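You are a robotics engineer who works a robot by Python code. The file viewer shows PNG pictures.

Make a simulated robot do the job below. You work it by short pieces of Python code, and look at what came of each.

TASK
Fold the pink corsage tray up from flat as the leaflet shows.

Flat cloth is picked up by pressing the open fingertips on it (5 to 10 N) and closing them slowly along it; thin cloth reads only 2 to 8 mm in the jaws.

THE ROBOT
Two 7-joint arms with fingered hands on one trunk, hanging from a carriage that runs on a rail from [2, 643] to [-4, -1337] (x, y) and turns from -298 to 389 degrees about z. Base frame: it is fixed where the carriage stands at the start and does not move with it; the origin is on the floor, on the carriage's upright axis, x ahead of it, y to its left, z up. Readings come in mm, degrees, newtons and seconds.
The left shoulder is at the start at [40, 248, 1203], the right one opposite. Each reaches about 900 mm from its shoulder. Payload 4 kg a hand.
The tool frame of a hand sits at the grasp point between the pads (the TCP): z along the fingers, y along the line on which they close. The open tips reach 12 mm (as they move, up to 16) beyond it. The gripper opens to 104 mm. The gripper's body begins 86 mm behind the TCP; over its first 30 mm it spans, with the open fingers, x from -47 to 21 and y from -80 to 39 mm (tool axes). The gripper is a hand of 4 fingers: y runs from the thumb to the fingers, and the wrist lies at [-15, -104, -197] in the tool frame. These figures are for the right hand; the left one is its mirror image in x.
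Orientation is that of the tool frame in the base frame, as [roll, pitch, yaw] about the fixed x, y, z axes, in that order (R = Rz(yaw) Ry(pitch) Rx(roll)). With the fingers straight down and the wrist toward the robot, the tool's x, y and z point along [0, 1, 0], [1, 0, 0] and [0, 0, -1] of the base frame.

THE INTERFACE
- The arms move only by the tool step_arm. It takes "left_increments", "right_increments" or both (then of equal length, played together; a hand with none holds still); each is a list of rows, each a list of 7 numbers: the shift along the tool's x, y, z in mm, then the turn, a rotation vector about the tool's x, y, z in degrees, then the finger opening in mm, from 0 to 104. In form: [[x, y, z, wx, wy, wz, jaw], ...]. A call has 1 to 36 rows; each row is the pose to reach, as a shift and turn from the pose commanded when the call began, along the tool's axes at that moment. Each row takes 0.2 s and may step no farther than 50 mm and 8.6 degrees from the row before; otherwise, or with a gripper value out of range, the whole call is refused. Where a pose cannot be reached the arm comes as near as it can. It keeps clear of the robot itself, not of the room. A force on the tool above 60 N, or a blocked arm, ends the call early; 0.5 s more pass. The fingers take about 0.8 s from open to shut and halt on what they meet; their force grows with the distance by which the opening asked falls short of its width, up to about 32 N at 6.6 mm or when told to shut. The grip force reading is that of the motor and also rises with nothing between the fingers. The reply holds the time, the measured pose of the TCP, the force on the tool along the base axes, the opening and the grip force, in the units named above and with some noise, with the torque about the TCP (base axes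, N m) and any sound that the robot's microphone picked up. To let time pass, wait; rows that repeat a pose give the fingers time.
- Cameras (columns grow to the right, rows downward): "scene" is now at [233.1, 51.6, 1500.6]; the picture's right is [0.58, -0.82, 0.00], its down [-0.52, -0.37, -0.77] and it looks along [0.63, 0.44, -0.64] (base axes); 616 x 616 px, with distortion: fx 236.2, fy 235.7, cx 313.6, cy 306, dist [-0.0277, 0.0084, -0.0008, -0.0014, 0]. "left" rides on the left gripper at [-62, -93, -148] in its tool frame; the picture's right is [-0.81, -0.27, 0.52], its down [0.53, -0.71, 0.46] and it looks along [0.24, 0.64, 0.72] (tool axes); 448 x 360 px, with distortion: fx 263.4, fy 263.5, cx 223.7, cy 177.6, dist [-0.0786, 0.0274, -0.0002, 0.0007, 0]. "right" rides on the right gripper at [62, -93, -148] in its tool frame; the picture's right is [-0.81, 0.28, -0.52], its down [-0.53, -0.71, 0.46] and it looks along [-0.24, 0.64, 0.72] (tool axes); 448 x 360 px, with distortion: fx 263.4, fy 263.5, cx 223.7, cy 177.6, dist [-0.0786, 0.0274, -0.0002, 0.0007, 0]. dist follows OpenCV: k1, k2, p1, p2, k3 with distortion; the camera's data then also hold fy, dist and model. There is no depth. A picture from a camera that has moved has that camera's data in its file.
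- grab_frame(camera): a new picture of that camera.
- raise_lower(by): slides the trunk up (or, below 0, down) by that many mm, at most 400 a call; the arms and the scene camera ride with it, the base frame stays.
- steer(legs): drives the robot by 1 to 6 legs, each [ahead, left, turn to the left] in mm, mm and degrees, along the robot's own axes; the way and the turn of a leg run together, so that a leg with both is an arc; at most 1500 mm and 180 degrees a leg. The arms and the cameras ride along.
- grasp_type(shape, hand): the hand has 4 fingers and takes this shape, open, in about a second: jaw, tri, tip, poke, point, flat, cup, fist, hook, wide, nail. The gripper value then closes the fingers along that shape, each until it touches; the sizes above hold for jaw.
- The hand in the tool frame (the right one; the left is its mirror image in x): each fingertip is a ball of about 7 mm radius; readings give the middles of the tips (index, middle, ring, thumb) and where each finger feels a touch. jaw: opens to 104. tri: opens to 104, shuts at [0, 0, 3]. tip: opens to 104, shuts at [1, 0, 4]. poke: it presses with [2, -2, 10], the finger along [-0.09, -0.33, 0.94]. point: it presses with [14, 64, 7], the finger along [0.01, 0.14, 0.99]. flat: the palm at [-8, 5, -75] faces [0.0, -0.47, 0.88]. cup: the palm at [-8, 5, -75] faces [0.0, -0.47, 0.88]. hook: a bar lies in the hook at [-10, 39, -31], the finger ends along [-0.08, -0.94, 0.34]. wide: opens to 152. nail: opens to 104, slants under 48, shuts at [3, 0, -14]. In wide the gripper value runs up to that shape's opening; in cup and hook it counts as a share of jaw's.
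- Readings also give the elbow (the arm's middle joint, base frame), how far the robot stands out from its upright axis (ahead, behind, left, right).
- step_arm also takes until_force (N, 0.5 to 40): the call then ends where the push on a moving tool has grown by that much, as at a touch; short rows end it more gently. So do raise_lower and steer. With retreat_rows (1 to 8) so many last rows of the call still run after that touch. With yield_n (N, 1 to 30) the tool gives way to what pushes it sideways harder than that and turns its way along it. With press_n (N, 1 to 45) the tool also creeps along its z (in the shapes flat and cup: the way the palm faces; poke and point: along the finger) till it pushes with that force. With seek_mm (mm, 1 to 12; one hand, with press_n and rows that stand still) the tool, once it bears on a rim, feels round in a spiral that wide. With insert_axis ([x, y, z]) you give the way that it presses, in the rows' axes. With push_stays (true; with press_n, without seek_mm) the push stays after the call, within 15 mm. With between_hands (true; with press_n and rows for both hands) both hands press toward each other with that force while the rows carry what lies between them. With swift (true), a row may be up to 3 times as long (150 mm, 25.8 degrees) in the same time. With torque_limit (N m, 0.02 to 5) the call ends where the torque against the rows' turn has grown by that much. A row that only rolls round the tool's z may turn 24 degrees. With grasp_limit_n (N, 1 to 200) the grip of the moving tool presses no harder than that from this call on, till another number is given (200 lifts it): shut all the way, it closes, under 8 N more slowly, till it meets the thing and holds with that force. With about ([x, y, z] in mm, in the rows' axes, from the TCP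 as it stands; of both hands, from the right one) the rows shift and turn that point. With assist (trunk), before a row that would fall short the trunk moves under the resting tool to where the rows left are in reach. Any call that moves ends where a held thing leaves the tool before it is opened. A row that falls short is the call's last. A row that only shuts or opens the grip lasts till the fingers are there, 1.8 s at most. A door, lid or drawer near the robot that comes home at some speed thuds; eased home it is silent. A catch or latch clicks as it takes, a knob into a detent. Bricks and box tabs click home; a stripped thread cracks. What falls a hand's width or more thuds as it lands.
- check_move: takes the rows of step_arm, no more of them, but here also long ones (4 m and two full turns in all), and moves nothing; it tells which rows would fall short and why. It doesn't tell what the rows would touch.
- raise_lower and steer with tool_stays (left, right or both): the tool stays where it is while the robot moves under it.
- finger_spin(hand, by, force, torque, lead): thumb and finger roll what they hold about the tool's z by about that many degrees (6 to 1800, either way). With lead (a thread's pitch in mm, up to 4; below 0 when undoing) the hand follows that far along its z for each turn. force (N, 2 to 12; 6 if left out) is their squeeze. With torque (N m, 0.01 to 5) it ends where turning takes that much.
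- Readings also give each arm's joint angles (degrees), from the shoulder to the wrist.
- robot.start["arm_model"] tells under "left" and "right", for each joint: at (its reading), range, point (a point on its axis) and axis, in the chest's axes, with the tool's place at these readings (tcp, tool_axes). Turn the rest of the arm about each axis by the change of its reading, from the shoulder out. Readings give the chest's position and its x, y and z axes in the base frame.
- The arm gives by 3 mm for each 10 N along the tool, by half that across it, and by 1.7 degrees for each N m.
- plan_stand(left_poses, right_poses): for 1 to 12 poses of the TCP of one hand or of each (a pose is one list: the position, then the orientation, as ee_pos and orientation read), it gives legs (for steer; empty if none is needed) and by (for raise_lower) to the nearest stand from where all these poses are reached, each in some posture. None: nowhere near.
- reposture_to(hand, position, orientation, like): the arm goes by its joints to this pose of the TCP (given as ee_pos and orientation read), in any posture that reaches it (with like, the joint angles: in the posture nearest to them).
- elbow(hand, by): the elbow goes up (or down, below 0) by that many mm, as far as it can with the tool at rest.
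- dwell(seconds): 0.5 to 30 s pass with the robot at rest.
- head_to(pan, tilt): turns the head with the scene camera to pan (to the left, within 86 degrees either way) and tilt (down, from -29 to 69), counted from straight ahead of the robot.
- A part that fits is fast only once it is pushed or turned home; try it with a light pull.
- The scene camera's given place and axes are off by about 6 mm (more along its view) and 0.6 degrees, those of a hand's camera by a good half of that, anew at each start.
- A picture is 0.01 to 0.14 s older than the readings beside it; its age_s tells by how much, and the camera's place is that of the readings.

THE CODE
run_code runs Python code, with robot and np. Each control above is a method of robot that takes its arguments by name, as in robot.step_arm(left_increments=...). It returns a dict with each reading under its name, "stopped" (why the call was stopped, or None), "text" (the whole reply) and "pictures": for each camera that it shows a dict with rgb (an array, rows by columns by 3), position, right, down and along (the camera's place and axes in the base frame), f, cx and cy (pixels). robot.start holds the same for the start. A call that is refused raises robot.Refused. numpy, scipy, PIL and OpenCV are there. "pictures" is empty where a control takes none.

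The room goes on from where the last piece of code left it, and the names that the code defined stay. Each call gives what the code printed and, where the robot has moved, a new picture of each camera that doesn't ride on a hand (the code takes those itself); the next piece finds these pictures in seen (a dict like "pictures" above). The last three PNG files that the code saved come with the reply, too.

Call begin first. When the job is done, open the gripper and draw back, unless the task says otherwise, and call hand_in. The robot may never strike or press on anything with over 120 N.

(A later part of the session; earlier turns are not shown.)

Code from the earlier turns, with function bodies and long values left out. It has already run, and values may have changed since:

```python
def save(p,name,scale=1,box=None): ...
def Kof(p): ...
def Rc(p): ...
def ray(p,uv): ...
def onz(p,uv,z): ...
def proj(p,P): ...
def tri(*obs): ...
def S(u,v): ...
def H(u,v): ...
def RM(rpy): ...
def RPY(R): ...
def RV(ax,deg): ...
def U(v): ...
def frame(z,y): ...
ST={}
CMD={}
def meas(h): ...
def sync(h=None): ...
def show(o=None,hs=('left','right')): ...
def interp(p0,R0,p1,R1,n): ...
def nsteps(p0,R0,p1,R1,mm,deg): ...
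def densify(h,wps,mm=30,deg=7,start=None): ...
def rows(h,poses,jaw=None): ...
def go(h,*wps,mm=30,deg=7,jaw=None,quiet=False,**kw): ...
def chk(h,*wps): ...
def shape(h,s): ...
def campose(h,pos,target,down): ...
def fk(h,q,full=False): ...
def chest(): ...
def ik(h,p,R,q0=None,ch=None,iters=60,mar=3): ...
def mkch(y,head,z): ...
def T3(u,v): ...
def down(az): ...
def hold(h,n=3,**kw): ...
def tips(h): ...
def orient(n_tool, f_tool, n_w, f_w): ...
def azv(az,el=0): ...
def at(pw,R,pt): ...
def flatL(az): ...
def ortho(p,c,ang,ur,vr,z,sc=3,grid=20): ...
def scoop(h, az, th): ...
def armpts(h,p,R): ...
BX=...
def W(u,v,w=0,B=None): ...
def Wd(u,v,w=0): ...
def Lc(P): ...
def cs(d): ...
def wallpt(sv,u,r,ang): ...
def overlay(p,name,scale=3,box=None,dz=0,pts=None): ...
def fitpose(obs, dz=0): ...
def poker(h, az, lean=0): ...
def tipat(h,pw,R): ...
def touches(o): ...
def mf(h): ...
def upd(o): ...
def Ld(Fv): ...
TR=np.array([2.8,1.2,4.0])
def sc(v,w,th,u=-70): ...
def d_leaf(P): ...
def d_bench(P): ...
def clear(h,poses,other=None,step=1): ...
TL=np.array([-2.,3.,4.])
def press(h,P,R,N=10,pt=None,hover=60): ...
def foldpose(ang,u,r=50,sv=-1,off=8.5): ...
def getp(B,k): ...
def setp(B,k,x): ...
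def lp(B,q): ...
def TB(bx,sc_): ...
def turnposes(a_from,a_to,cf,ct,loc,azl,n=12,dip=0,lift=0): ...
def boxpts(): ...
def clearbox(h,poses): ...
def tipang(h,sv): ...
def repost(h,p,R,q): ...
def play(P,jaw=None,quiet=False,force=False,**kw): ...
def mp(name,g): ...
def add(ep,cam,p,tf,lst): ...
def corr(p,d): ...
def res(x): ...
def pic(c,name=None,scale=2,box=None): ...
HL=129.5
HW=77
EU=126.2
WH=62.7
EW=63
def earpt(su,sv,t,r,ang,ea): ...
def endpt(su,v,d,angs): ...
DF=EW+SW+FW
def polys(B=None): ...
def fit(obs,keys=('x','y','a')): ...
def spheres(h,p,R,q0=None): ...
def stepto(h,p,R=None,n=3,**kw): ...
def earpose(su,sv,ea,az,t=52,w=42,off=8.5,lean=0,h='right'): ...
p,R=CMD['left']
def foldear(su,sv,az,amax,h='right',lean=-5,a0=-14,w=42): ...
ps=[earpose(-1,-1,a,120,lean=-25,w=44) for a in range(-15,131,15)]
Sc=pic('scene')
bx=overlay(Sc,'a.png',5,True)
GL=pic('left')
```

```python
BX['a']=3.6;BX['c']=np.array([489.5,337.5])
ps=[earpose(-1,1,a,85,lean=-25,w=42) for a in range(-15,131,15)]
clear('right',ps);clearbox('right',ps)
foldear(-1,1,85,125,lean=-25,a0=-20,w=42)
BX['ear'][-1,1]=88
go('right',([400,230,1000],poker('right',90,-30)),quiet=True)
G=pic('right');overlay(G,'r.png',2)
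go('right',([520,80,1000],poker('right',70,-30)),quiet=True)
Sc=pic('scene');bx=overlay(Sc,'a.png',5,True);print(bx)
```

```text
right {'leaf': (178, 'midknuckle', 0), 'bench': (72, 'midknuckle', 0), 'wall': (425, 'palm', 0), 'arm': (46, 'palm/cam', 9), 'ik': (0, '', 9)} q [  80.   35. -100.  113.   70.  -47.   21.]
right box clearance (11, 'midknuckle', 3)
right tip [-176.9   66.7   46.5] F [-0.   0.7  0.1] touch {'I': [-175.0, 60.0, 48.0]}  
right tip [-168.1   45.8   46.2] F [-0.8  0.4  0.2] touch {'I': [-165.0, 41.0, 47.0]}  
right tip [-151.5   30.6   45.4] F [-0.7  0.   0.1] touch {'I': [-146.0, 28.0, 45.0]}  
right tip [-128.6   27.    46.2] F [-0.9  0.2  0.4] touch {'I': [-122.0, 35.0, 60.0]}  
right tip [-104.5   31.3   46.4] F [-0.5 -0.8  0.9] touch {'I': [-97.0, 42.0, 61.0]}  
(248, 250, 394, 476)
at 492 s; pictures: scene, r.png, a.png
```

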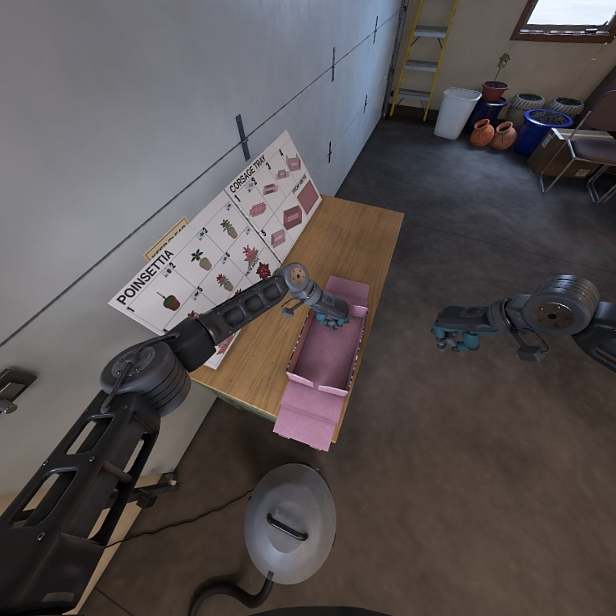

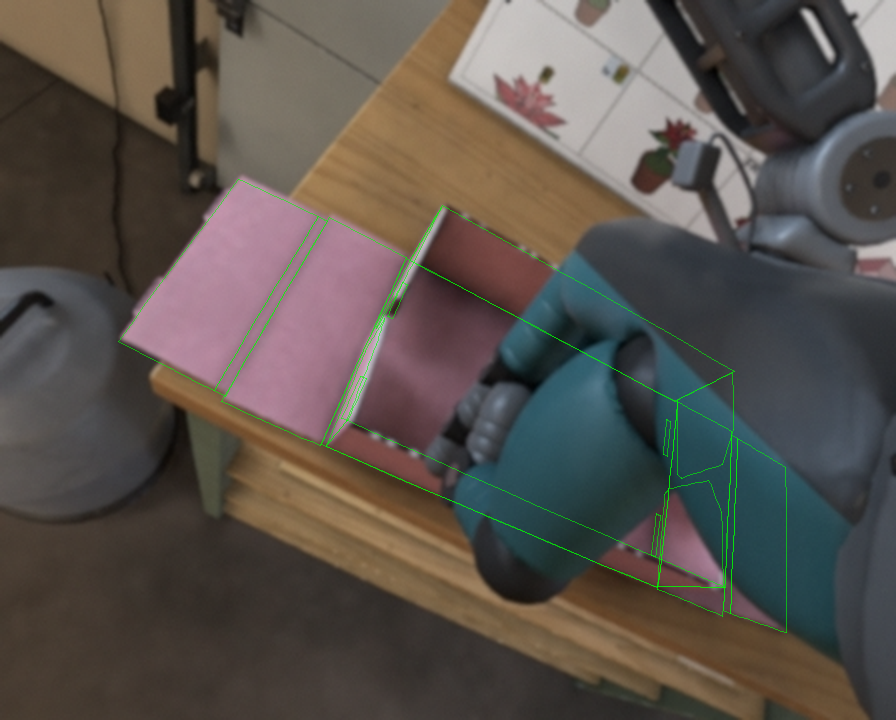

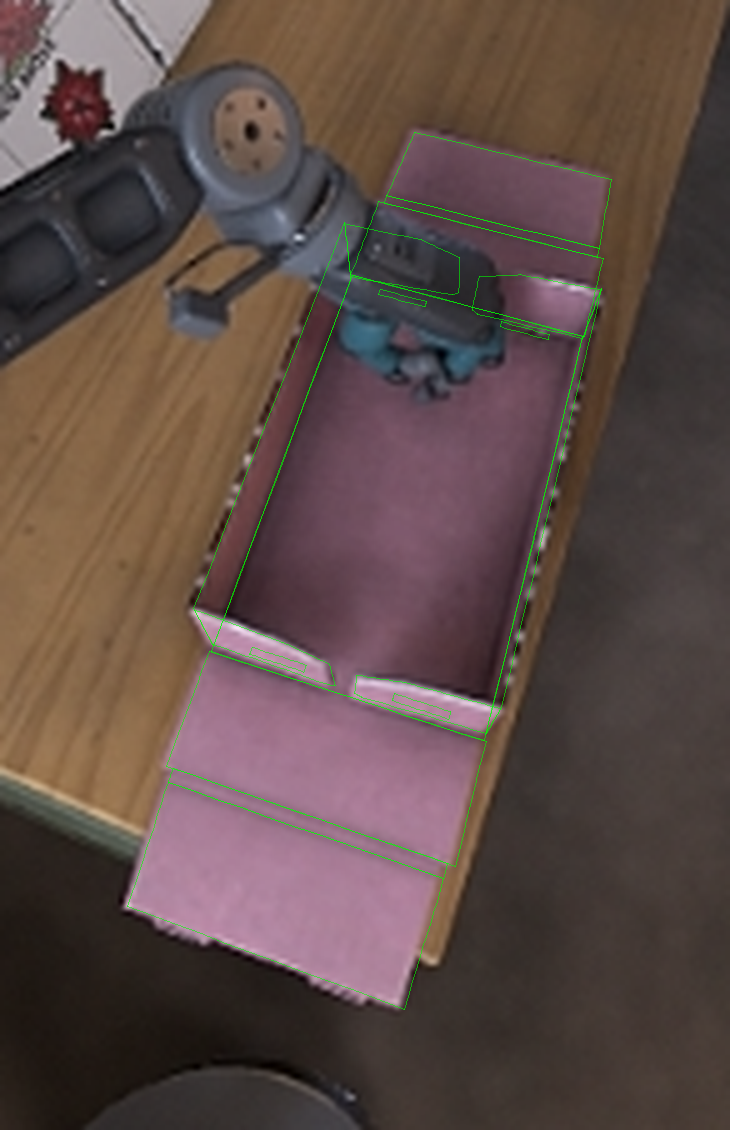

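```python
def pinchmove(sv,azl,c_to,a_to,u=0,dip=0,h='left',lift=1.5):
    off=-7.5 if h=='left' else 7.5
    c_from=np.array(BX['c']);a_from=BX['a']
    n=int(max(8,abs(a_to-a_from)/4,np.linalg.norm(np.array(c_to)-c_from)/8))
    loc=(u,sv*(HW+1),46)
    ps=turnposes(a_from,a_to,c_from,c_to,loc,azl+off,n=n,dip=dip)
    clear(h,ps,step=max(1,n//8))
    sync(h);go(h,(ps[0][0]+[0,0,70],ps[0][1]),jaw=45,quiet=True);sync(h)
    o=go(h,ps[0],mm=8,until_force=3,quiet=True)
    if o['stopped']: show(o);raise RuntimeError('touch')
    idx=np.unique(np.linspace(1,n,min(n,36)).round().astype(int))
    t=robot.check_move(**{h+'_increments':rows(h,[ps[i] for i in idx],0)})['text']
    if 'fall short' in t: print(t);raise RuntimeError('short')
    play({h:[ps[0]]*2},{h:0},force=True,grasp_limit_n=15,quiet=True)
    o=play({h:[(p+[0,0,lift],R) for p,R in ps[1:]]+[ps[-1]]},until_force=8,force=True)
    if o['stopped']: raise RuntimeError('stopped')
    play({h:[CMD[h]]*3},{h:[10,25,45]},force=True,quiet=True)
    p,R=CMD[h];go(h,(p+[0,0,80],None),quiet=True);sync(h)
    BX['c']=np.array(c_to,float);BX['a']=a_to
sync('left');p,R=CMD['left'];go('left',(p+[0,0,100],None),quiet=True)
shape('left','jaw')
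pinchmove(-1,-90,[530,287],0)
go('left',([450,360,1010],down(-40)),jaw=104,quiet=True)
GL=pic('left');overlay(GL,'l.png',3)
Sc=pic('scene');bx=overlay(Sc,'a.png',5,True);print(bx)
```

```text
left jaw [[-4.5, 55.4, 3.4], [10.6, 52.0, 4.4], [26.8, 51.3, 2.6], [0.4, -57.0, 2.1]] 95.6
left {'leaf': (134, 'upper', 0), 'bench': (98, 'palm', 0), 'wall': (276, 'upper', 0), 'arm': (63, 'palm/midknuckle', 8), 'ik': (0, '', 8)} q [ 74.  -7. -89.  48. 112. -67. -73.]
left [529.8, 206.6, 898.7] [179.7, 0.4, -7.4] F [0.8, 0.5, -1.0] w 0.2 g 14.9 el [256.0, 480.8, 1152.0]
  > left_touch: [[-7.1, 0.6, 3.3], [9.7, -3.4, 2.8], [25.8, -6.2, -2.3], [-0.1, -2.7, 3.0]]
(268, 246, 415, 466)
at 512 s; pictures: scene, l.png, a.png
```

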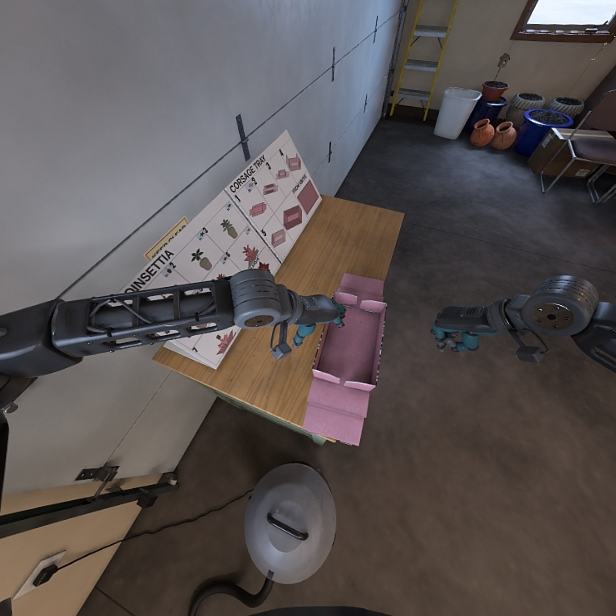

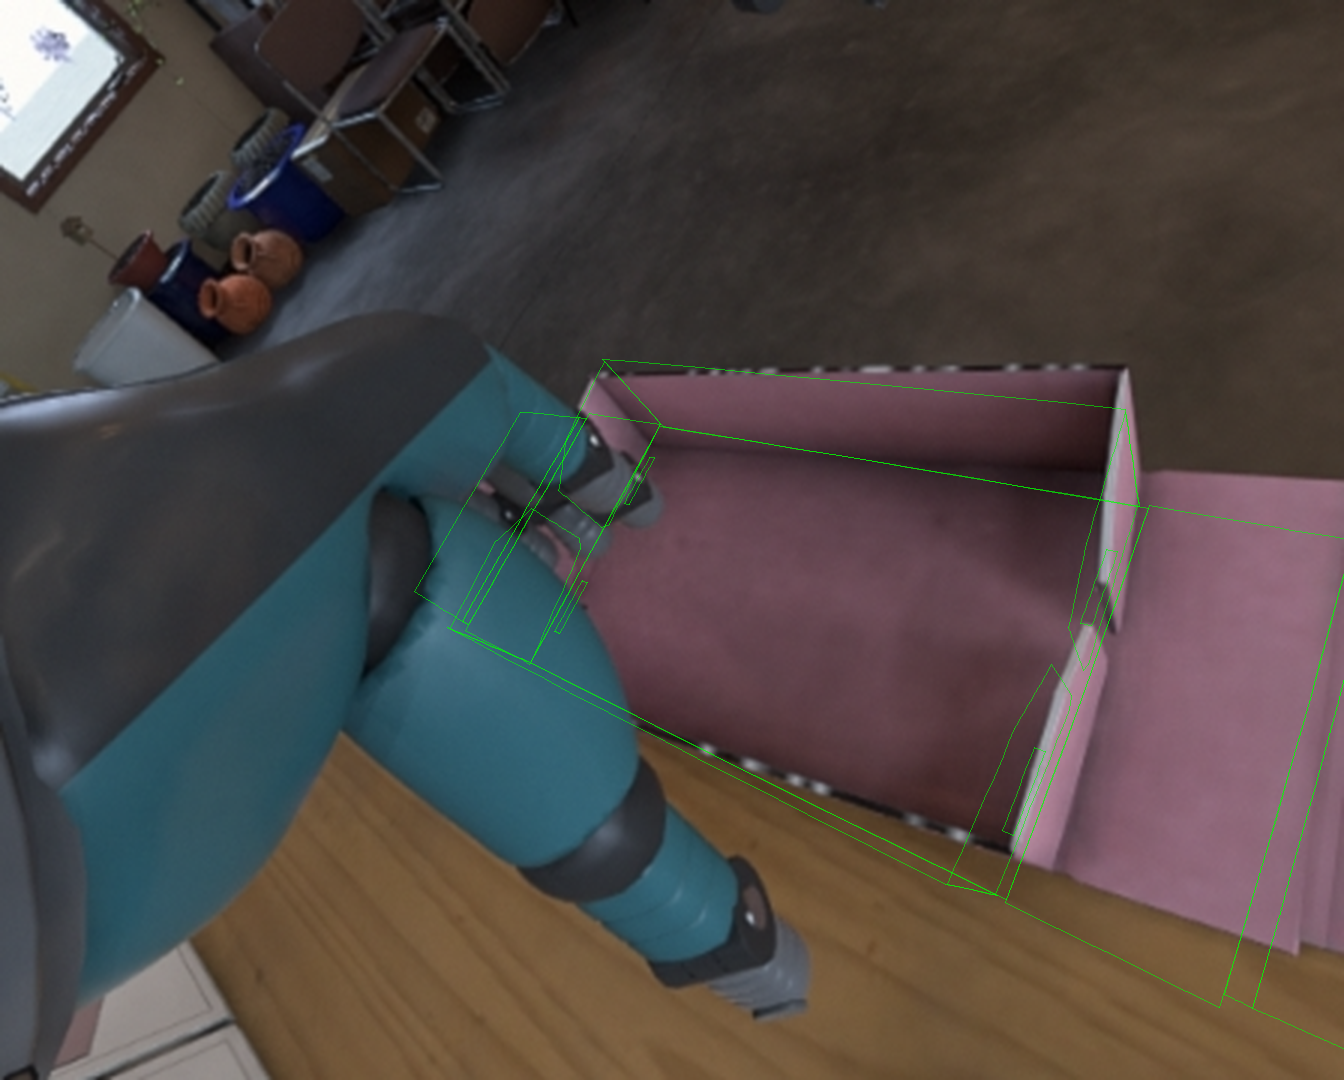

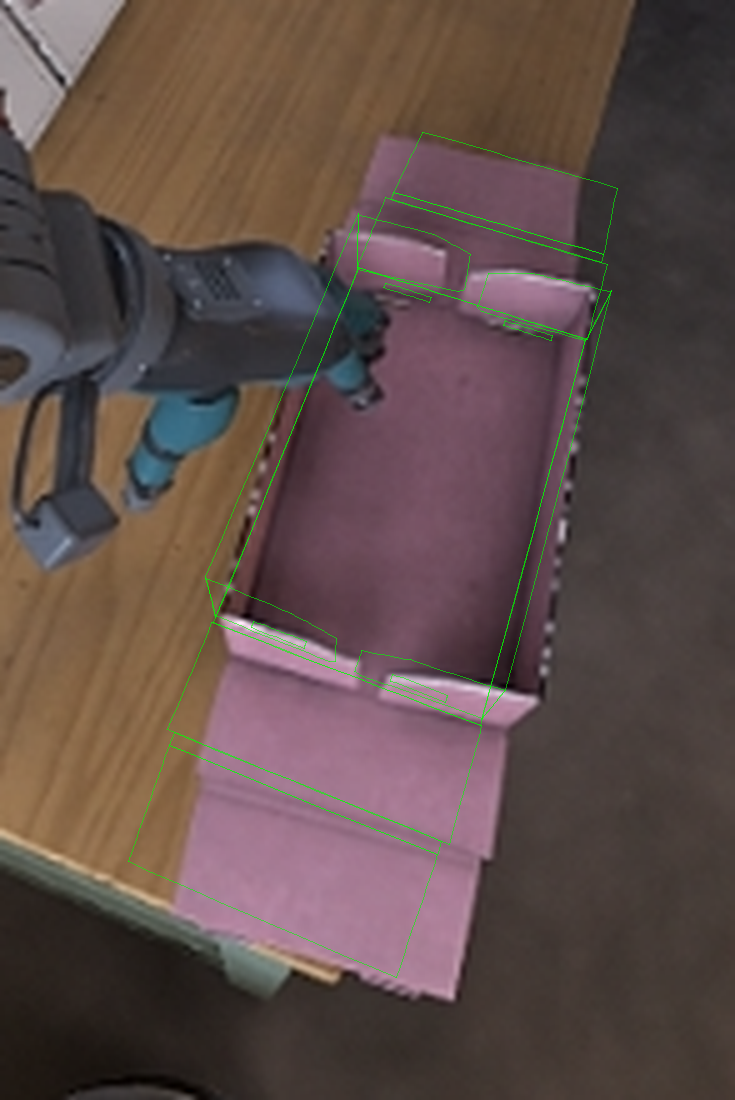

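```python
t=TB(bx,5)
FE=HL+DF
fit([(Sc,t(380,135),(FE,71,0)),(Sc,t(579,178),(FE,-71,0)),(Sc,t(176,908),(-FE,71,0)),(Sc,t(456,999),(-FE,-71,0)),(Sc,t(541,700),('w',-1,-EU,WH)),(Sc,t(597,290),('w',-1,EU,WH)),(Sc,t(222,617),('w',1,-EU,WH)),
 (GL,T3(1127,368),('w',-1,-EU,WH)),(GL,T3(1015,850),('w',1,-EU,WH)),(GL,T3(1298,953),(-HL-EW,78,0)),(Sc,t(492,860),(-HL-EW,-78,0))],('x','y','a',('w',1),('w',-1)))
overlay(GL,'l.png',3);print(W(-180,-78),W(180,-78))
```

```text
{'x': 523.5, 'y': 285.0, 'a': 6.1, ('w', 1): 86.2, ('w', -1): 87.1} res [1.1 0.4 1.  0.5 0.8 2.1 1.1 1.2 0.8 0.4 1.3]
[352.9 188.1 852. ] [710.9 226.7 852. ]
at 512 s; pictures: l.png
```

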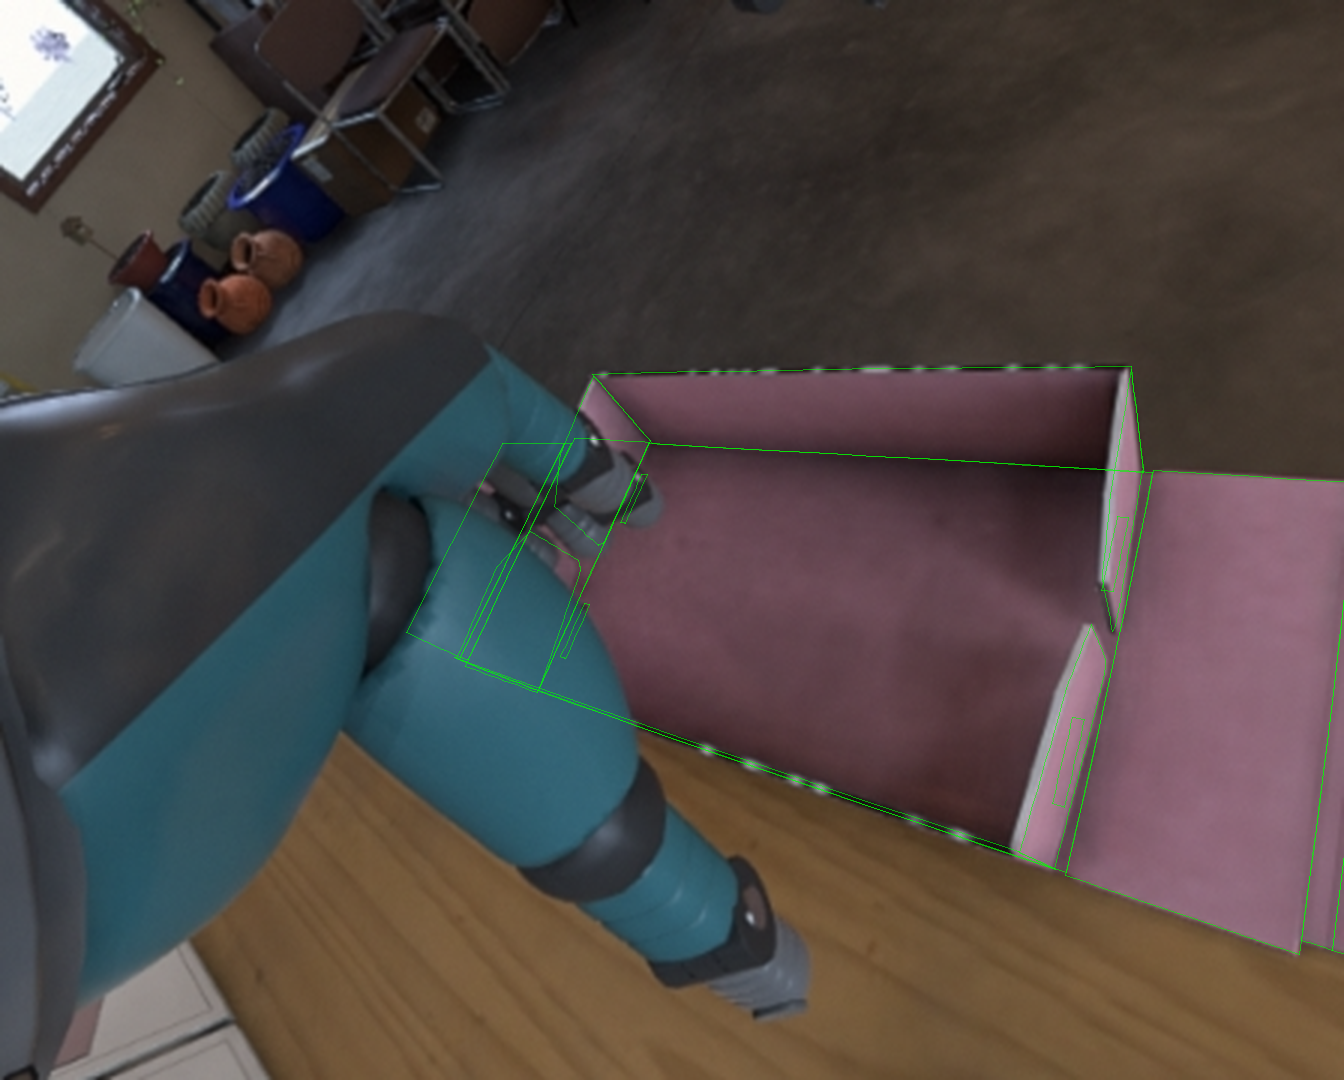

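```python
def endpose(su,ang,r=50,v=-63,off=8.5,az=None,th=None):
    c,s_=cs(ang);q=np.array([su*(HL+r*c),v,r*s_])-off*np.array([-su*s_,0,c])
    az=90+su*np.interp(ang,[0,55,90],[2,2,20]) if az is None else az
    th=np.interp(ang,[0,30,90],[-5,-5,10]) if th is None else th
    return at(W(*q),scoop('right',BX['a']+az,th),TR)
shape('left','poke')
Rl=poker('left',-72,-7);PL=at(W(10,-22,8),Rl,TL)
BX['end'][-1]=[90,0,0];clear('left',[PL]);clearbox('left',[PL])
for a in (0,20,40,60,75,90):
    BX['end'][-1]=[a,0,0];print(a,end=' ');clearbox('right',[endpose(-1,a)])
BX['end'][-1]=[0,0,0]
q=[50,50,-70,120,-110,50,0]
for a in (-15,0,30,60,90):
    q,e,pts=ik('right',*endpose(-1,a),q);print(a,q,round(e),pts[3],pts[5])
q,e,pts=ik('right',[520,40,980],endpose(-1,0)[1],[50,50,-70,120,-110,50,0]);print(q,e,pts[3])
```

```text
left poke [[-3.5, -5.9, 0.6], [9.6, -2.7, -44.3], [25.0, -6.5, -50.9], [-16.5, 2.4, -37.5]] 0.0
left {'leaf': (120, 'upper', 0), 'bench': (29, 'thumbknuckle', 0), 'wall': (272, 'upper', 0), 'arm': (154, 'palm/midknuckle', 0), 'ik': (0, '', 0)} q [ 67.   9. -87.  61. 117. -50. -61.]
left box clearance (29, 'palm', 0)
0 right box clearance (20, 'thumbknuckle', 0)
20 right box clearance (18, 'thumbknuckle', 0)
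40 right box clearance (15, 'thumbknuckle', 0)
60 right box clearance (6, 'thumbknuckle', 0)
75 right box clearance (0, 'thumbknuckle', 0)
90 right box clearance (6, 'thumbknuckle', 0)
-15 [  28.4   73.4  -78.5  132.5 -138.8   29.5    0.6] 0 [ 302.7 -283.  1133. ] [331.1  34.7 982.3]
0 [  28.7   74.6  -78.   134.8 -138.9   30.6    1.6] 0 [ 301.3 -286.5 1139.4] [326.9  34.3 994.8]
30 [  31.1   76.9  -76.8  138.2 -135.1   32.6    1. ] 0 [ 301.1 -291.3 1153. ] [ 329.5   34.7 1021. ]
60 [  36.6   74.8  -74.1  141.  -131.1   47.1    5. ] 2 [ 314.2 -281.7 1150.8] [ 338.7   58.8 1061.9]
90 [  41.8   66.2  -73.1  141.  -134.4   66.2   25.1] 8 [ 341.1 -249.  1125.4] [ 337.8  101.9 1089.3]
[ 44.2  99.3 -66.2 119.3 -57.1  44.  -67. ] 0.1367862925632082 [ 244.6 -330.7 1263.5]
at 516 s; pictures: scene
```

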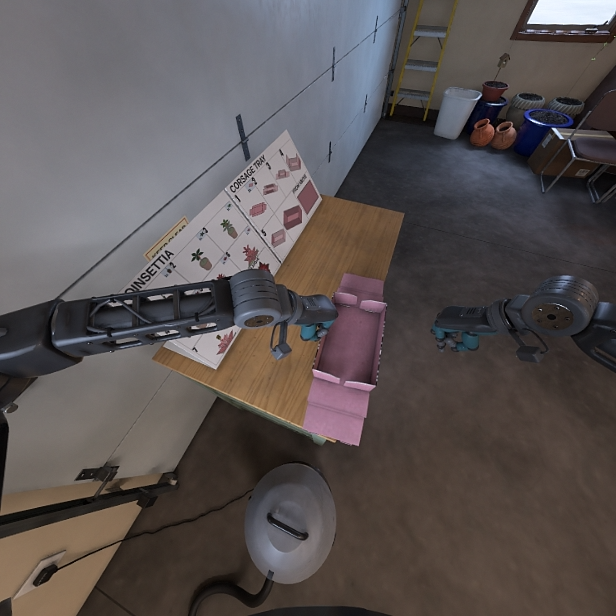

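```python
def stand(y,head):
    x0,y0,h0=ST['robot x, y, heading'];dy=y-y0;a=np.radians(h0)
    legs=[]
    if abs(dy)>3: legs.append([float(dy*np.sin(a)),float(dy*np.cos(a)),0])
    if abs(head-h0)>1: legs.append([0,0,float(head-h0)])
    o=upd(robot.steer(legs=legs,tool_stays='both'));sync();print(ST['robot x, y, heading'],ST['chest position'],o['stopped'])
stand(150,10)
upd(robot.head_to(pan=10,tilt=60))
def endpose(su,ang,r=50,v=-64,off=8.5,az=None,th=None):
    c,s_=cs(ang);q=np.array([su*(HL+r*c),v,r*s_])-off*np.array([-su*s_,0,c])
    az=90+su*np.interp(ang,[0,60,90],[2,2,20]) if az is None else az
    th=np.interp(ang,[0,30,90],[-5,-12,-8]) if th is None else th
    return at(W(*q),scoop('right',BX['a']+az,th),TR)
q=[30,60,-75,120,-130,30,0]
for a in (-15,0,30,60,90):
    q,e,pts=ik('right',*endpose(-1,a),q);print(a,q,round(e),pts[3],pts[5])
pf=np.array([540,20,950.])
q,e,pts=ik('right',pf,endpose(-1,0)[1],[40,50,-70,110,-110,50,0]);print(q,e,pts[3])
go('right',(pf+[0,0,30],None),quiet=True)
repost('right',pf,endpose(-1,0)[1],q)
print(ST['left_fingertips'])
press('left',W(10,-22,0),Rl,16,TL,85);print(ST['left_fingertips'])
GL=pic('left');overlay(GL,'l.png',2)
```

```text
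[3.3, 148.9, 9.9] [1.2, 151.3, 1234.6] None
-15 [  36.8   53.5  -79.7  123.9 -129.1   41.6  -10.6] 0 [ 258.7 -301.8 1063.7] [331.   33.8 982.3]
0 [  37.2   54.3  -79.2  126.2 -129.2   42.9   -9.3] 0 [ 258.5 -305.1 1067.7] [327.1  33.3 994.8]
30 [  37.    57.6  -78.3  127.3 -123.2   35.1  -13.8] 0 [ 252.1 -318.1 1079.2] [330.8  16.5 999.6]
60 [  40.7   57.2  -76.8  128.3 -120.    40.1  -13. ] 0 [ 263.  -315.1 1086.9] [ 345.6   22.7 1027.3]
90 [  35.2   53.2  -72.   132.9 -144.1   50.3   17.6] 0 [ 257.5 -301.3 1061.9] [ 315.7   46.2 1044.4]
[ 46.2  70.1 -59.6 105.5 -74.8  57.2 -58. ] 0.06570542017166066 [ 242.4 -358.9 1152.2]
right [540.5, 20.9, 949.1] [-103.9, -1.4, -1.1] F [0.5, -0.5, 0.4] w 0.0 g 0.0 el [242.9, -359.8, 1152.9]
[46.9, 70.1, -60.5, 105.4, -74.5, 56.8, -58.2]
[[-3.9, -7.8, 0.0], [9.6, -3.4, -47.0], [25.2, -6.5, -55.2], [-16.5, 2.4, -37.5]]
left holds at [  8.6 -17.    9.7] F [-3.3  0.  12.9]
[[-2.0, 0.9, 2.7], [9.6, -3.4, -47.0], [25.2, -6.5, -55.2], [-5.5, -3.1, -40.1]]
at 534 s; pictures: scene, l.png
```

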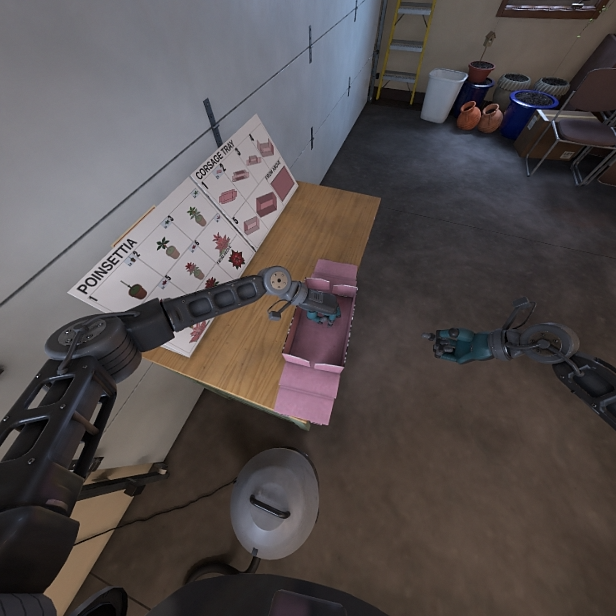

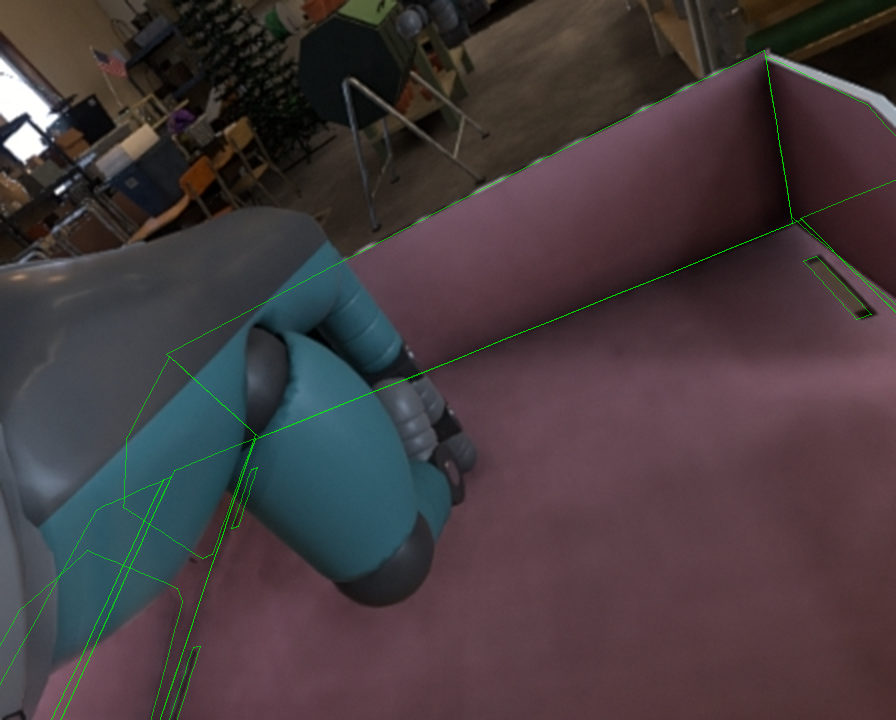

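```python
S2=pic('scene');print('vac handle',tri((Sc,(287,528)),(S2,(270,507))))
P0=endpose(-1,-14)
sync('right');go('right',(P0[0]+Wd(0,-50),P0[1]),quiet=True);sync('right');o=go('right',P0,mm=8,until_force=3,quiet=True);print(Lc(tips('right')[0]),o['stopped'])
sync('right')
for a in (0,15,30,45,60,75):
    o=stepto('right',*endpose(-1,a),n=2)
    if o['stopped'] or np.linalg.norm(mf('right'))>8: break
BX['end'][-1]=[a-8,0,0]
GL=pic('left');overlay(GL,'l.png',2)
Sc=pic('scene');bx=overlay(Sc,'a.png',5,True);print(bx)
```

```text
vac handle (array([-15.8, 288.6, 441. ]), [1.4, 1.4])
[-178.3  -62.1  -19.3] None
right tip [-178.8  -63.8   -8.3] F [-0.   0.1 -0.2] touch None  
right tip [-178.6  -64.7    5.4] F [-0.6  0.4 -2.1] touch {'I': [-177.0, -67.0, 11.0]}  
right tip [-175.7  -66.9   17.6] F [-0.   0.6 -3.2] touch {'I': [-174.0, -66.0, 23.0]}  
right tip [-170.6  -67.5   29.3] F [-1.2 -0.2 -2.4] touch {'I': [-167.0, -68.0, 32.0]}  
right tip [-163.1  -67.7   37. ] F [-2.1  0.  -1.4] touch {'I': [-158.0, -68.0, 41.0]}  
right tip [-150.7  -64.9   46.4] F [-1.8 -0.1 -1.4] touch {'I': [-146.0, -65.0, 49.0]}  
(250, 234, 382, 406)
at 547 s; pictures: scene, l.png, a.png
```

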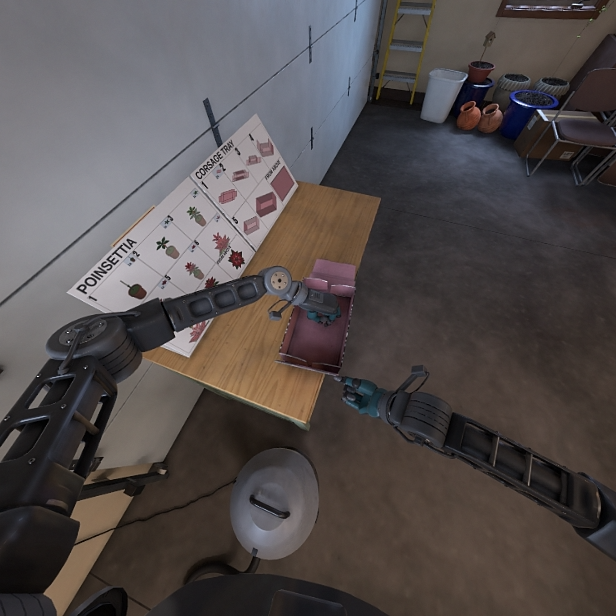

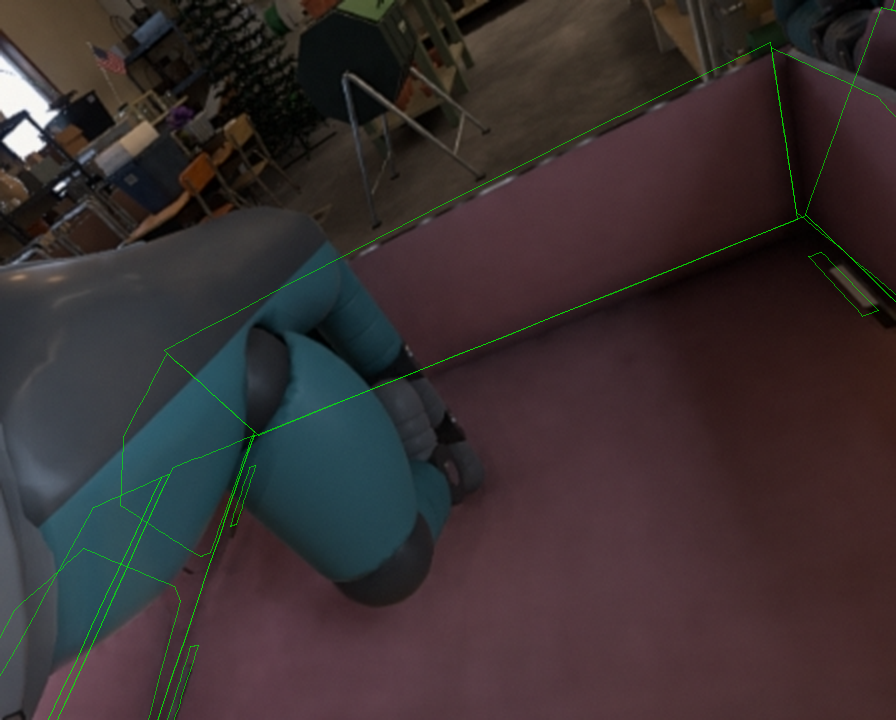

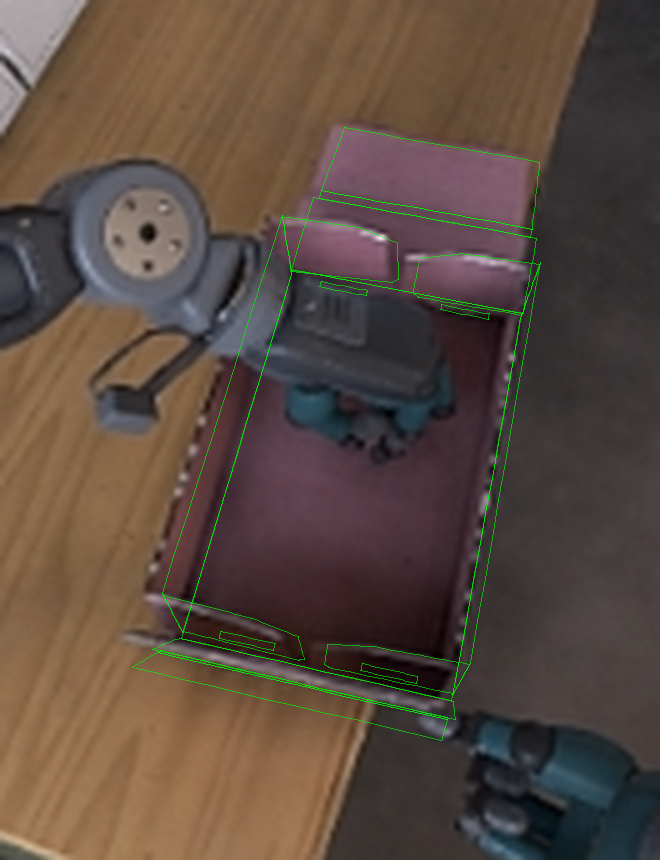

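```python
BX['c']=W(0,5)[:2]
for a in (82,88,92,95):
    o=stepto('right',*endpose(-1,a),n=3)
    if o['stopped'] or np.linalg.norm(mf('right'))>5: break
BX['end'][-1]=[90,0,0]
GL=pic('left');overlay(GL,'l.png',2)
Sc=pic('scene');bx=overlay(Sc,'a.png',5,True);print(bx)
```

```text
right tip [-144.6  -66.9   49.5] F [-1.3 -0.3 -0.7] touch {'I': [-140.0, -66.0, 50.0]}  
right tip [-139.1  -65.2   51.2] F [-2.  -0.3 -0.6] touch {'I': [-134.0, -65.0, 52.0]}  
right tip [-135.1  -66.1   51.8] F [-1.9  0.2  0.4] touch {'I': [-130.0, -67.0, 52.0]}  
right tip [-135.7  -64.9   51.6] F [-4.8 -0.6  0.4] touch {'I': [-130.0, -63.0, 49.0]}  
(254, 233, 381, 398)
at 552 s; pictures: scene, l.png, a.png
```

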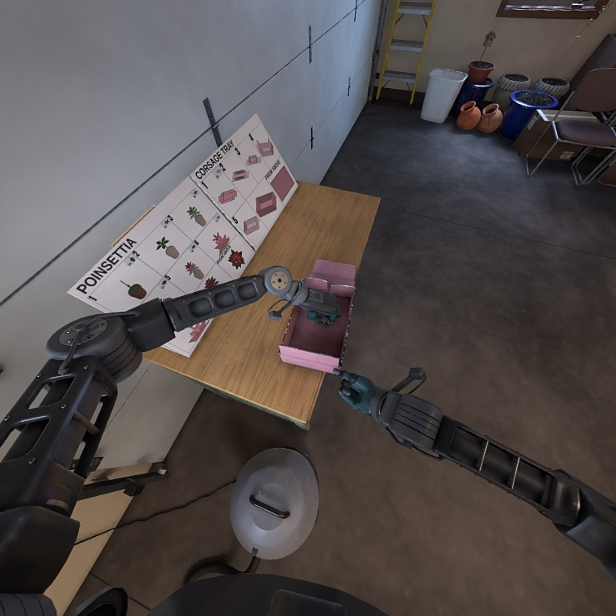

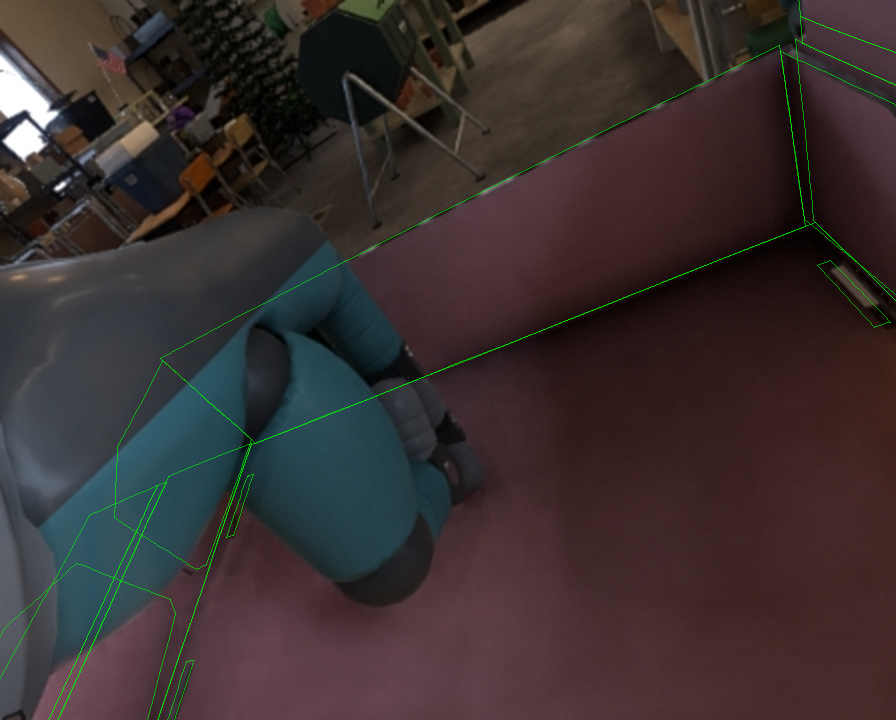

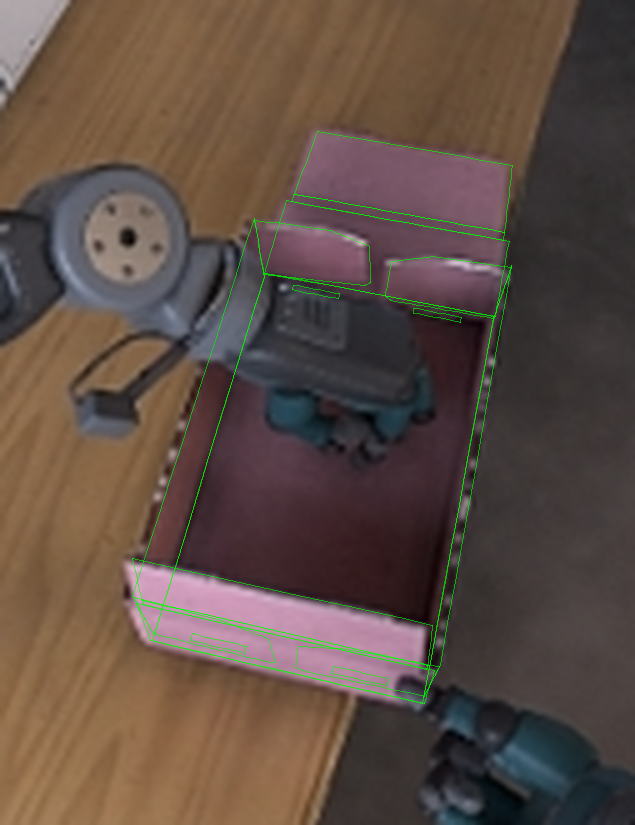

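```python
for a in (75,62,50,38):
    o=stepto('right',*endpose(-1,a),n=2)
p,R=CMD['right'];go('right',(p+Wd(0,-60),None),quiet=True)
BX['end'][-1]=[55,0,0]
go('right',([520,30,950],None),quiet=True)
sync('left');p,R=CMD['left'];go('left',(p+[0,0,120],None),quiet=True)
shape('left','jaw')
go('left',([470,360,1030],down(-50)),jaw=104,quiet=True)
GL=pic('left');overlay(GL,'l.png',3)
Sc=pic('scene');bx=overlay(Sc,'a.png',5,True);print(bx)
```

```text
right tip [-150.4  -66.    45.4] F [-0.6 -0.1 -0.3] touch {'I': [-144.0, -66.0, 47.0]}  
right tip [-161.5  -66.7   39.8] F [-0.1  0.3 -0.3] touch None  
right tip [-169.1  -65.9   34.1] F [-0.2 -0.1  0.3] touch None  
right tip [-175.3  -65.2   22.7] F [-0.1 -0.2 -0.2] touch None  
!! off left [ 1.8 -0.6 12.5]
left jaw [[-6.2, 56.0, 3.3], [10.6, 53.5, 4.1], [28.4, 52.9, 1.8], [-0.7, -56.8, 1.4]] 91.6
(246, 233, 381, 417)
at 563 s; pictures: scene, l.png, a.png
```

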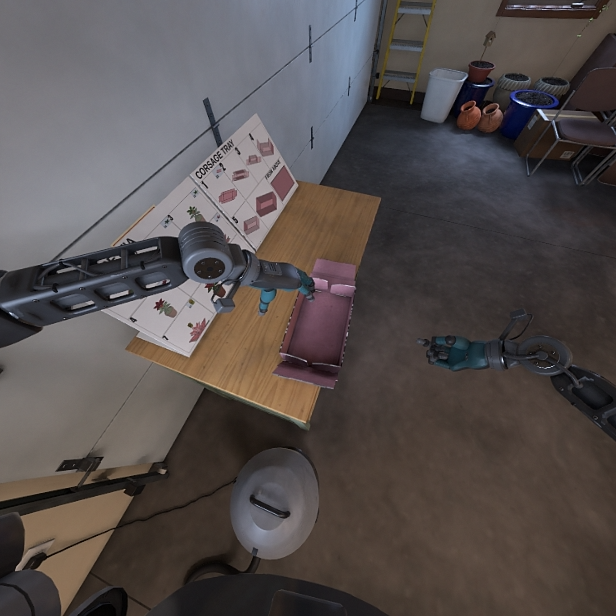

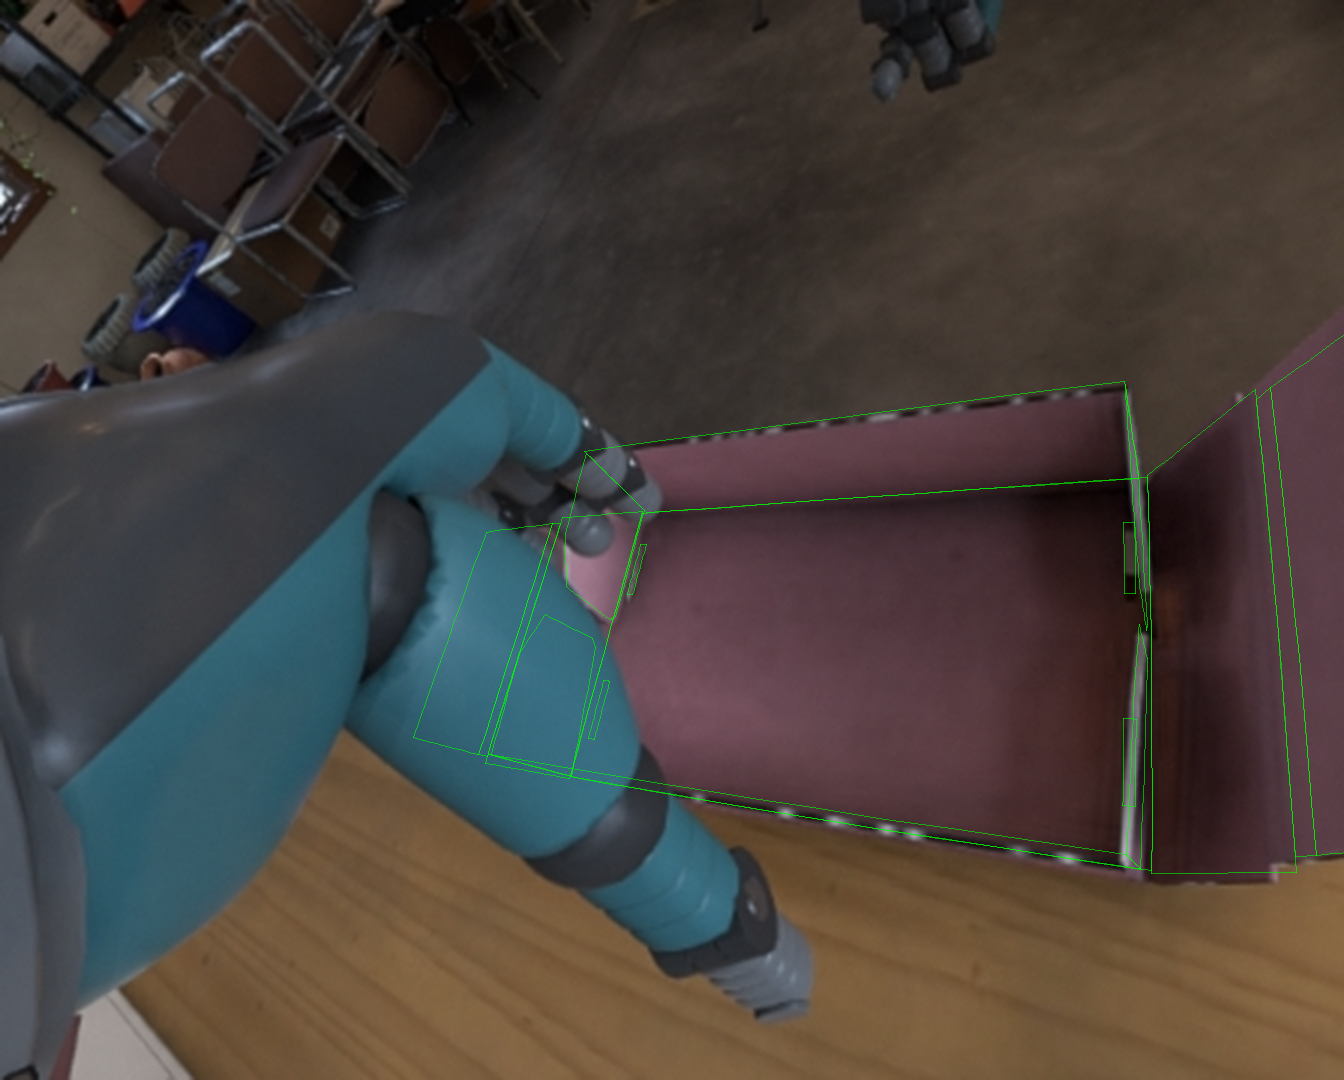

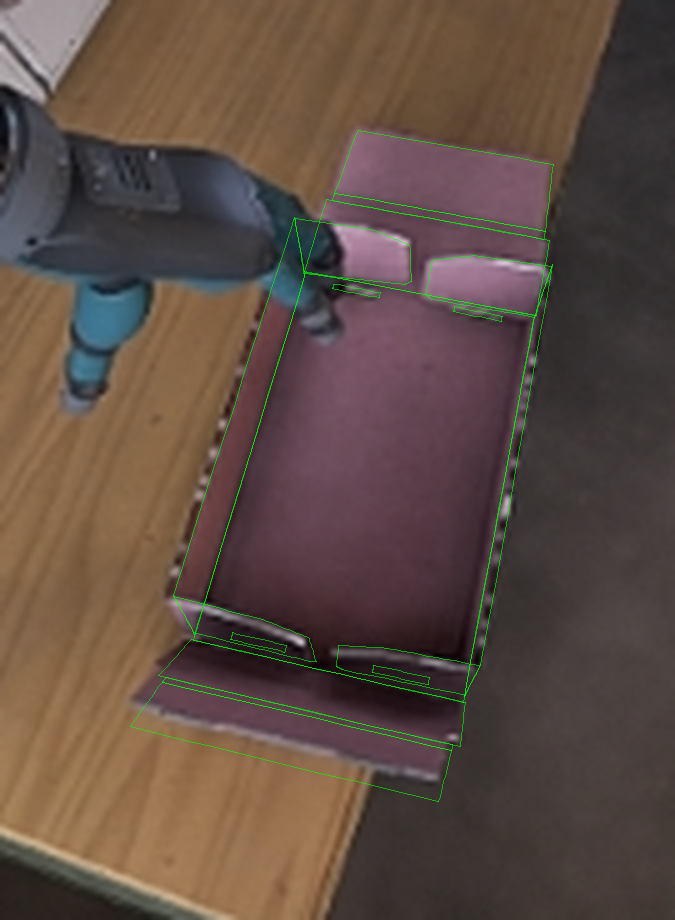

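```python
BX['c']=W(0,2)[:2];BX['end'][-1]=[60,0,0]
pinchmove(-1,-93,[465,292],-10,u=20)
go('left',([470,370,1030],down(-30)),jaw=104,quiet=True)
GL=pic('left');overlay(GL,'l.png',3)
Sc=pic('scene');bx=overlay(Sc,'a.png',5,True);print(bx)
```

```text
left {'leaf': (137, 'upper', 8), 'bench': (103, 'palm', 0), 'wall': (287, 'upper', 8), 'arm': (111, 'tip/tip', 5), 'ik': (0, '', 8)} q [ 77.  23. -94.  82. 115. -64. -72.]
left [468.5, 211.6, 897.7] [180.0, -0.3, -20.5] F [0.0, -0.4, 0.7] w 0.2 g 15.2 el [276.3, 550.7, 1161.0]
  > left_touch: [[-4.8, 2.1, 4.3], [9.9, -1.1, 2.3], [25.8, -4.3, 0.8], [1.3, -1.2, 3.1]]
(218, 247, 395, 439)
at 582 s; pictures: scene, l.png, a.png
```

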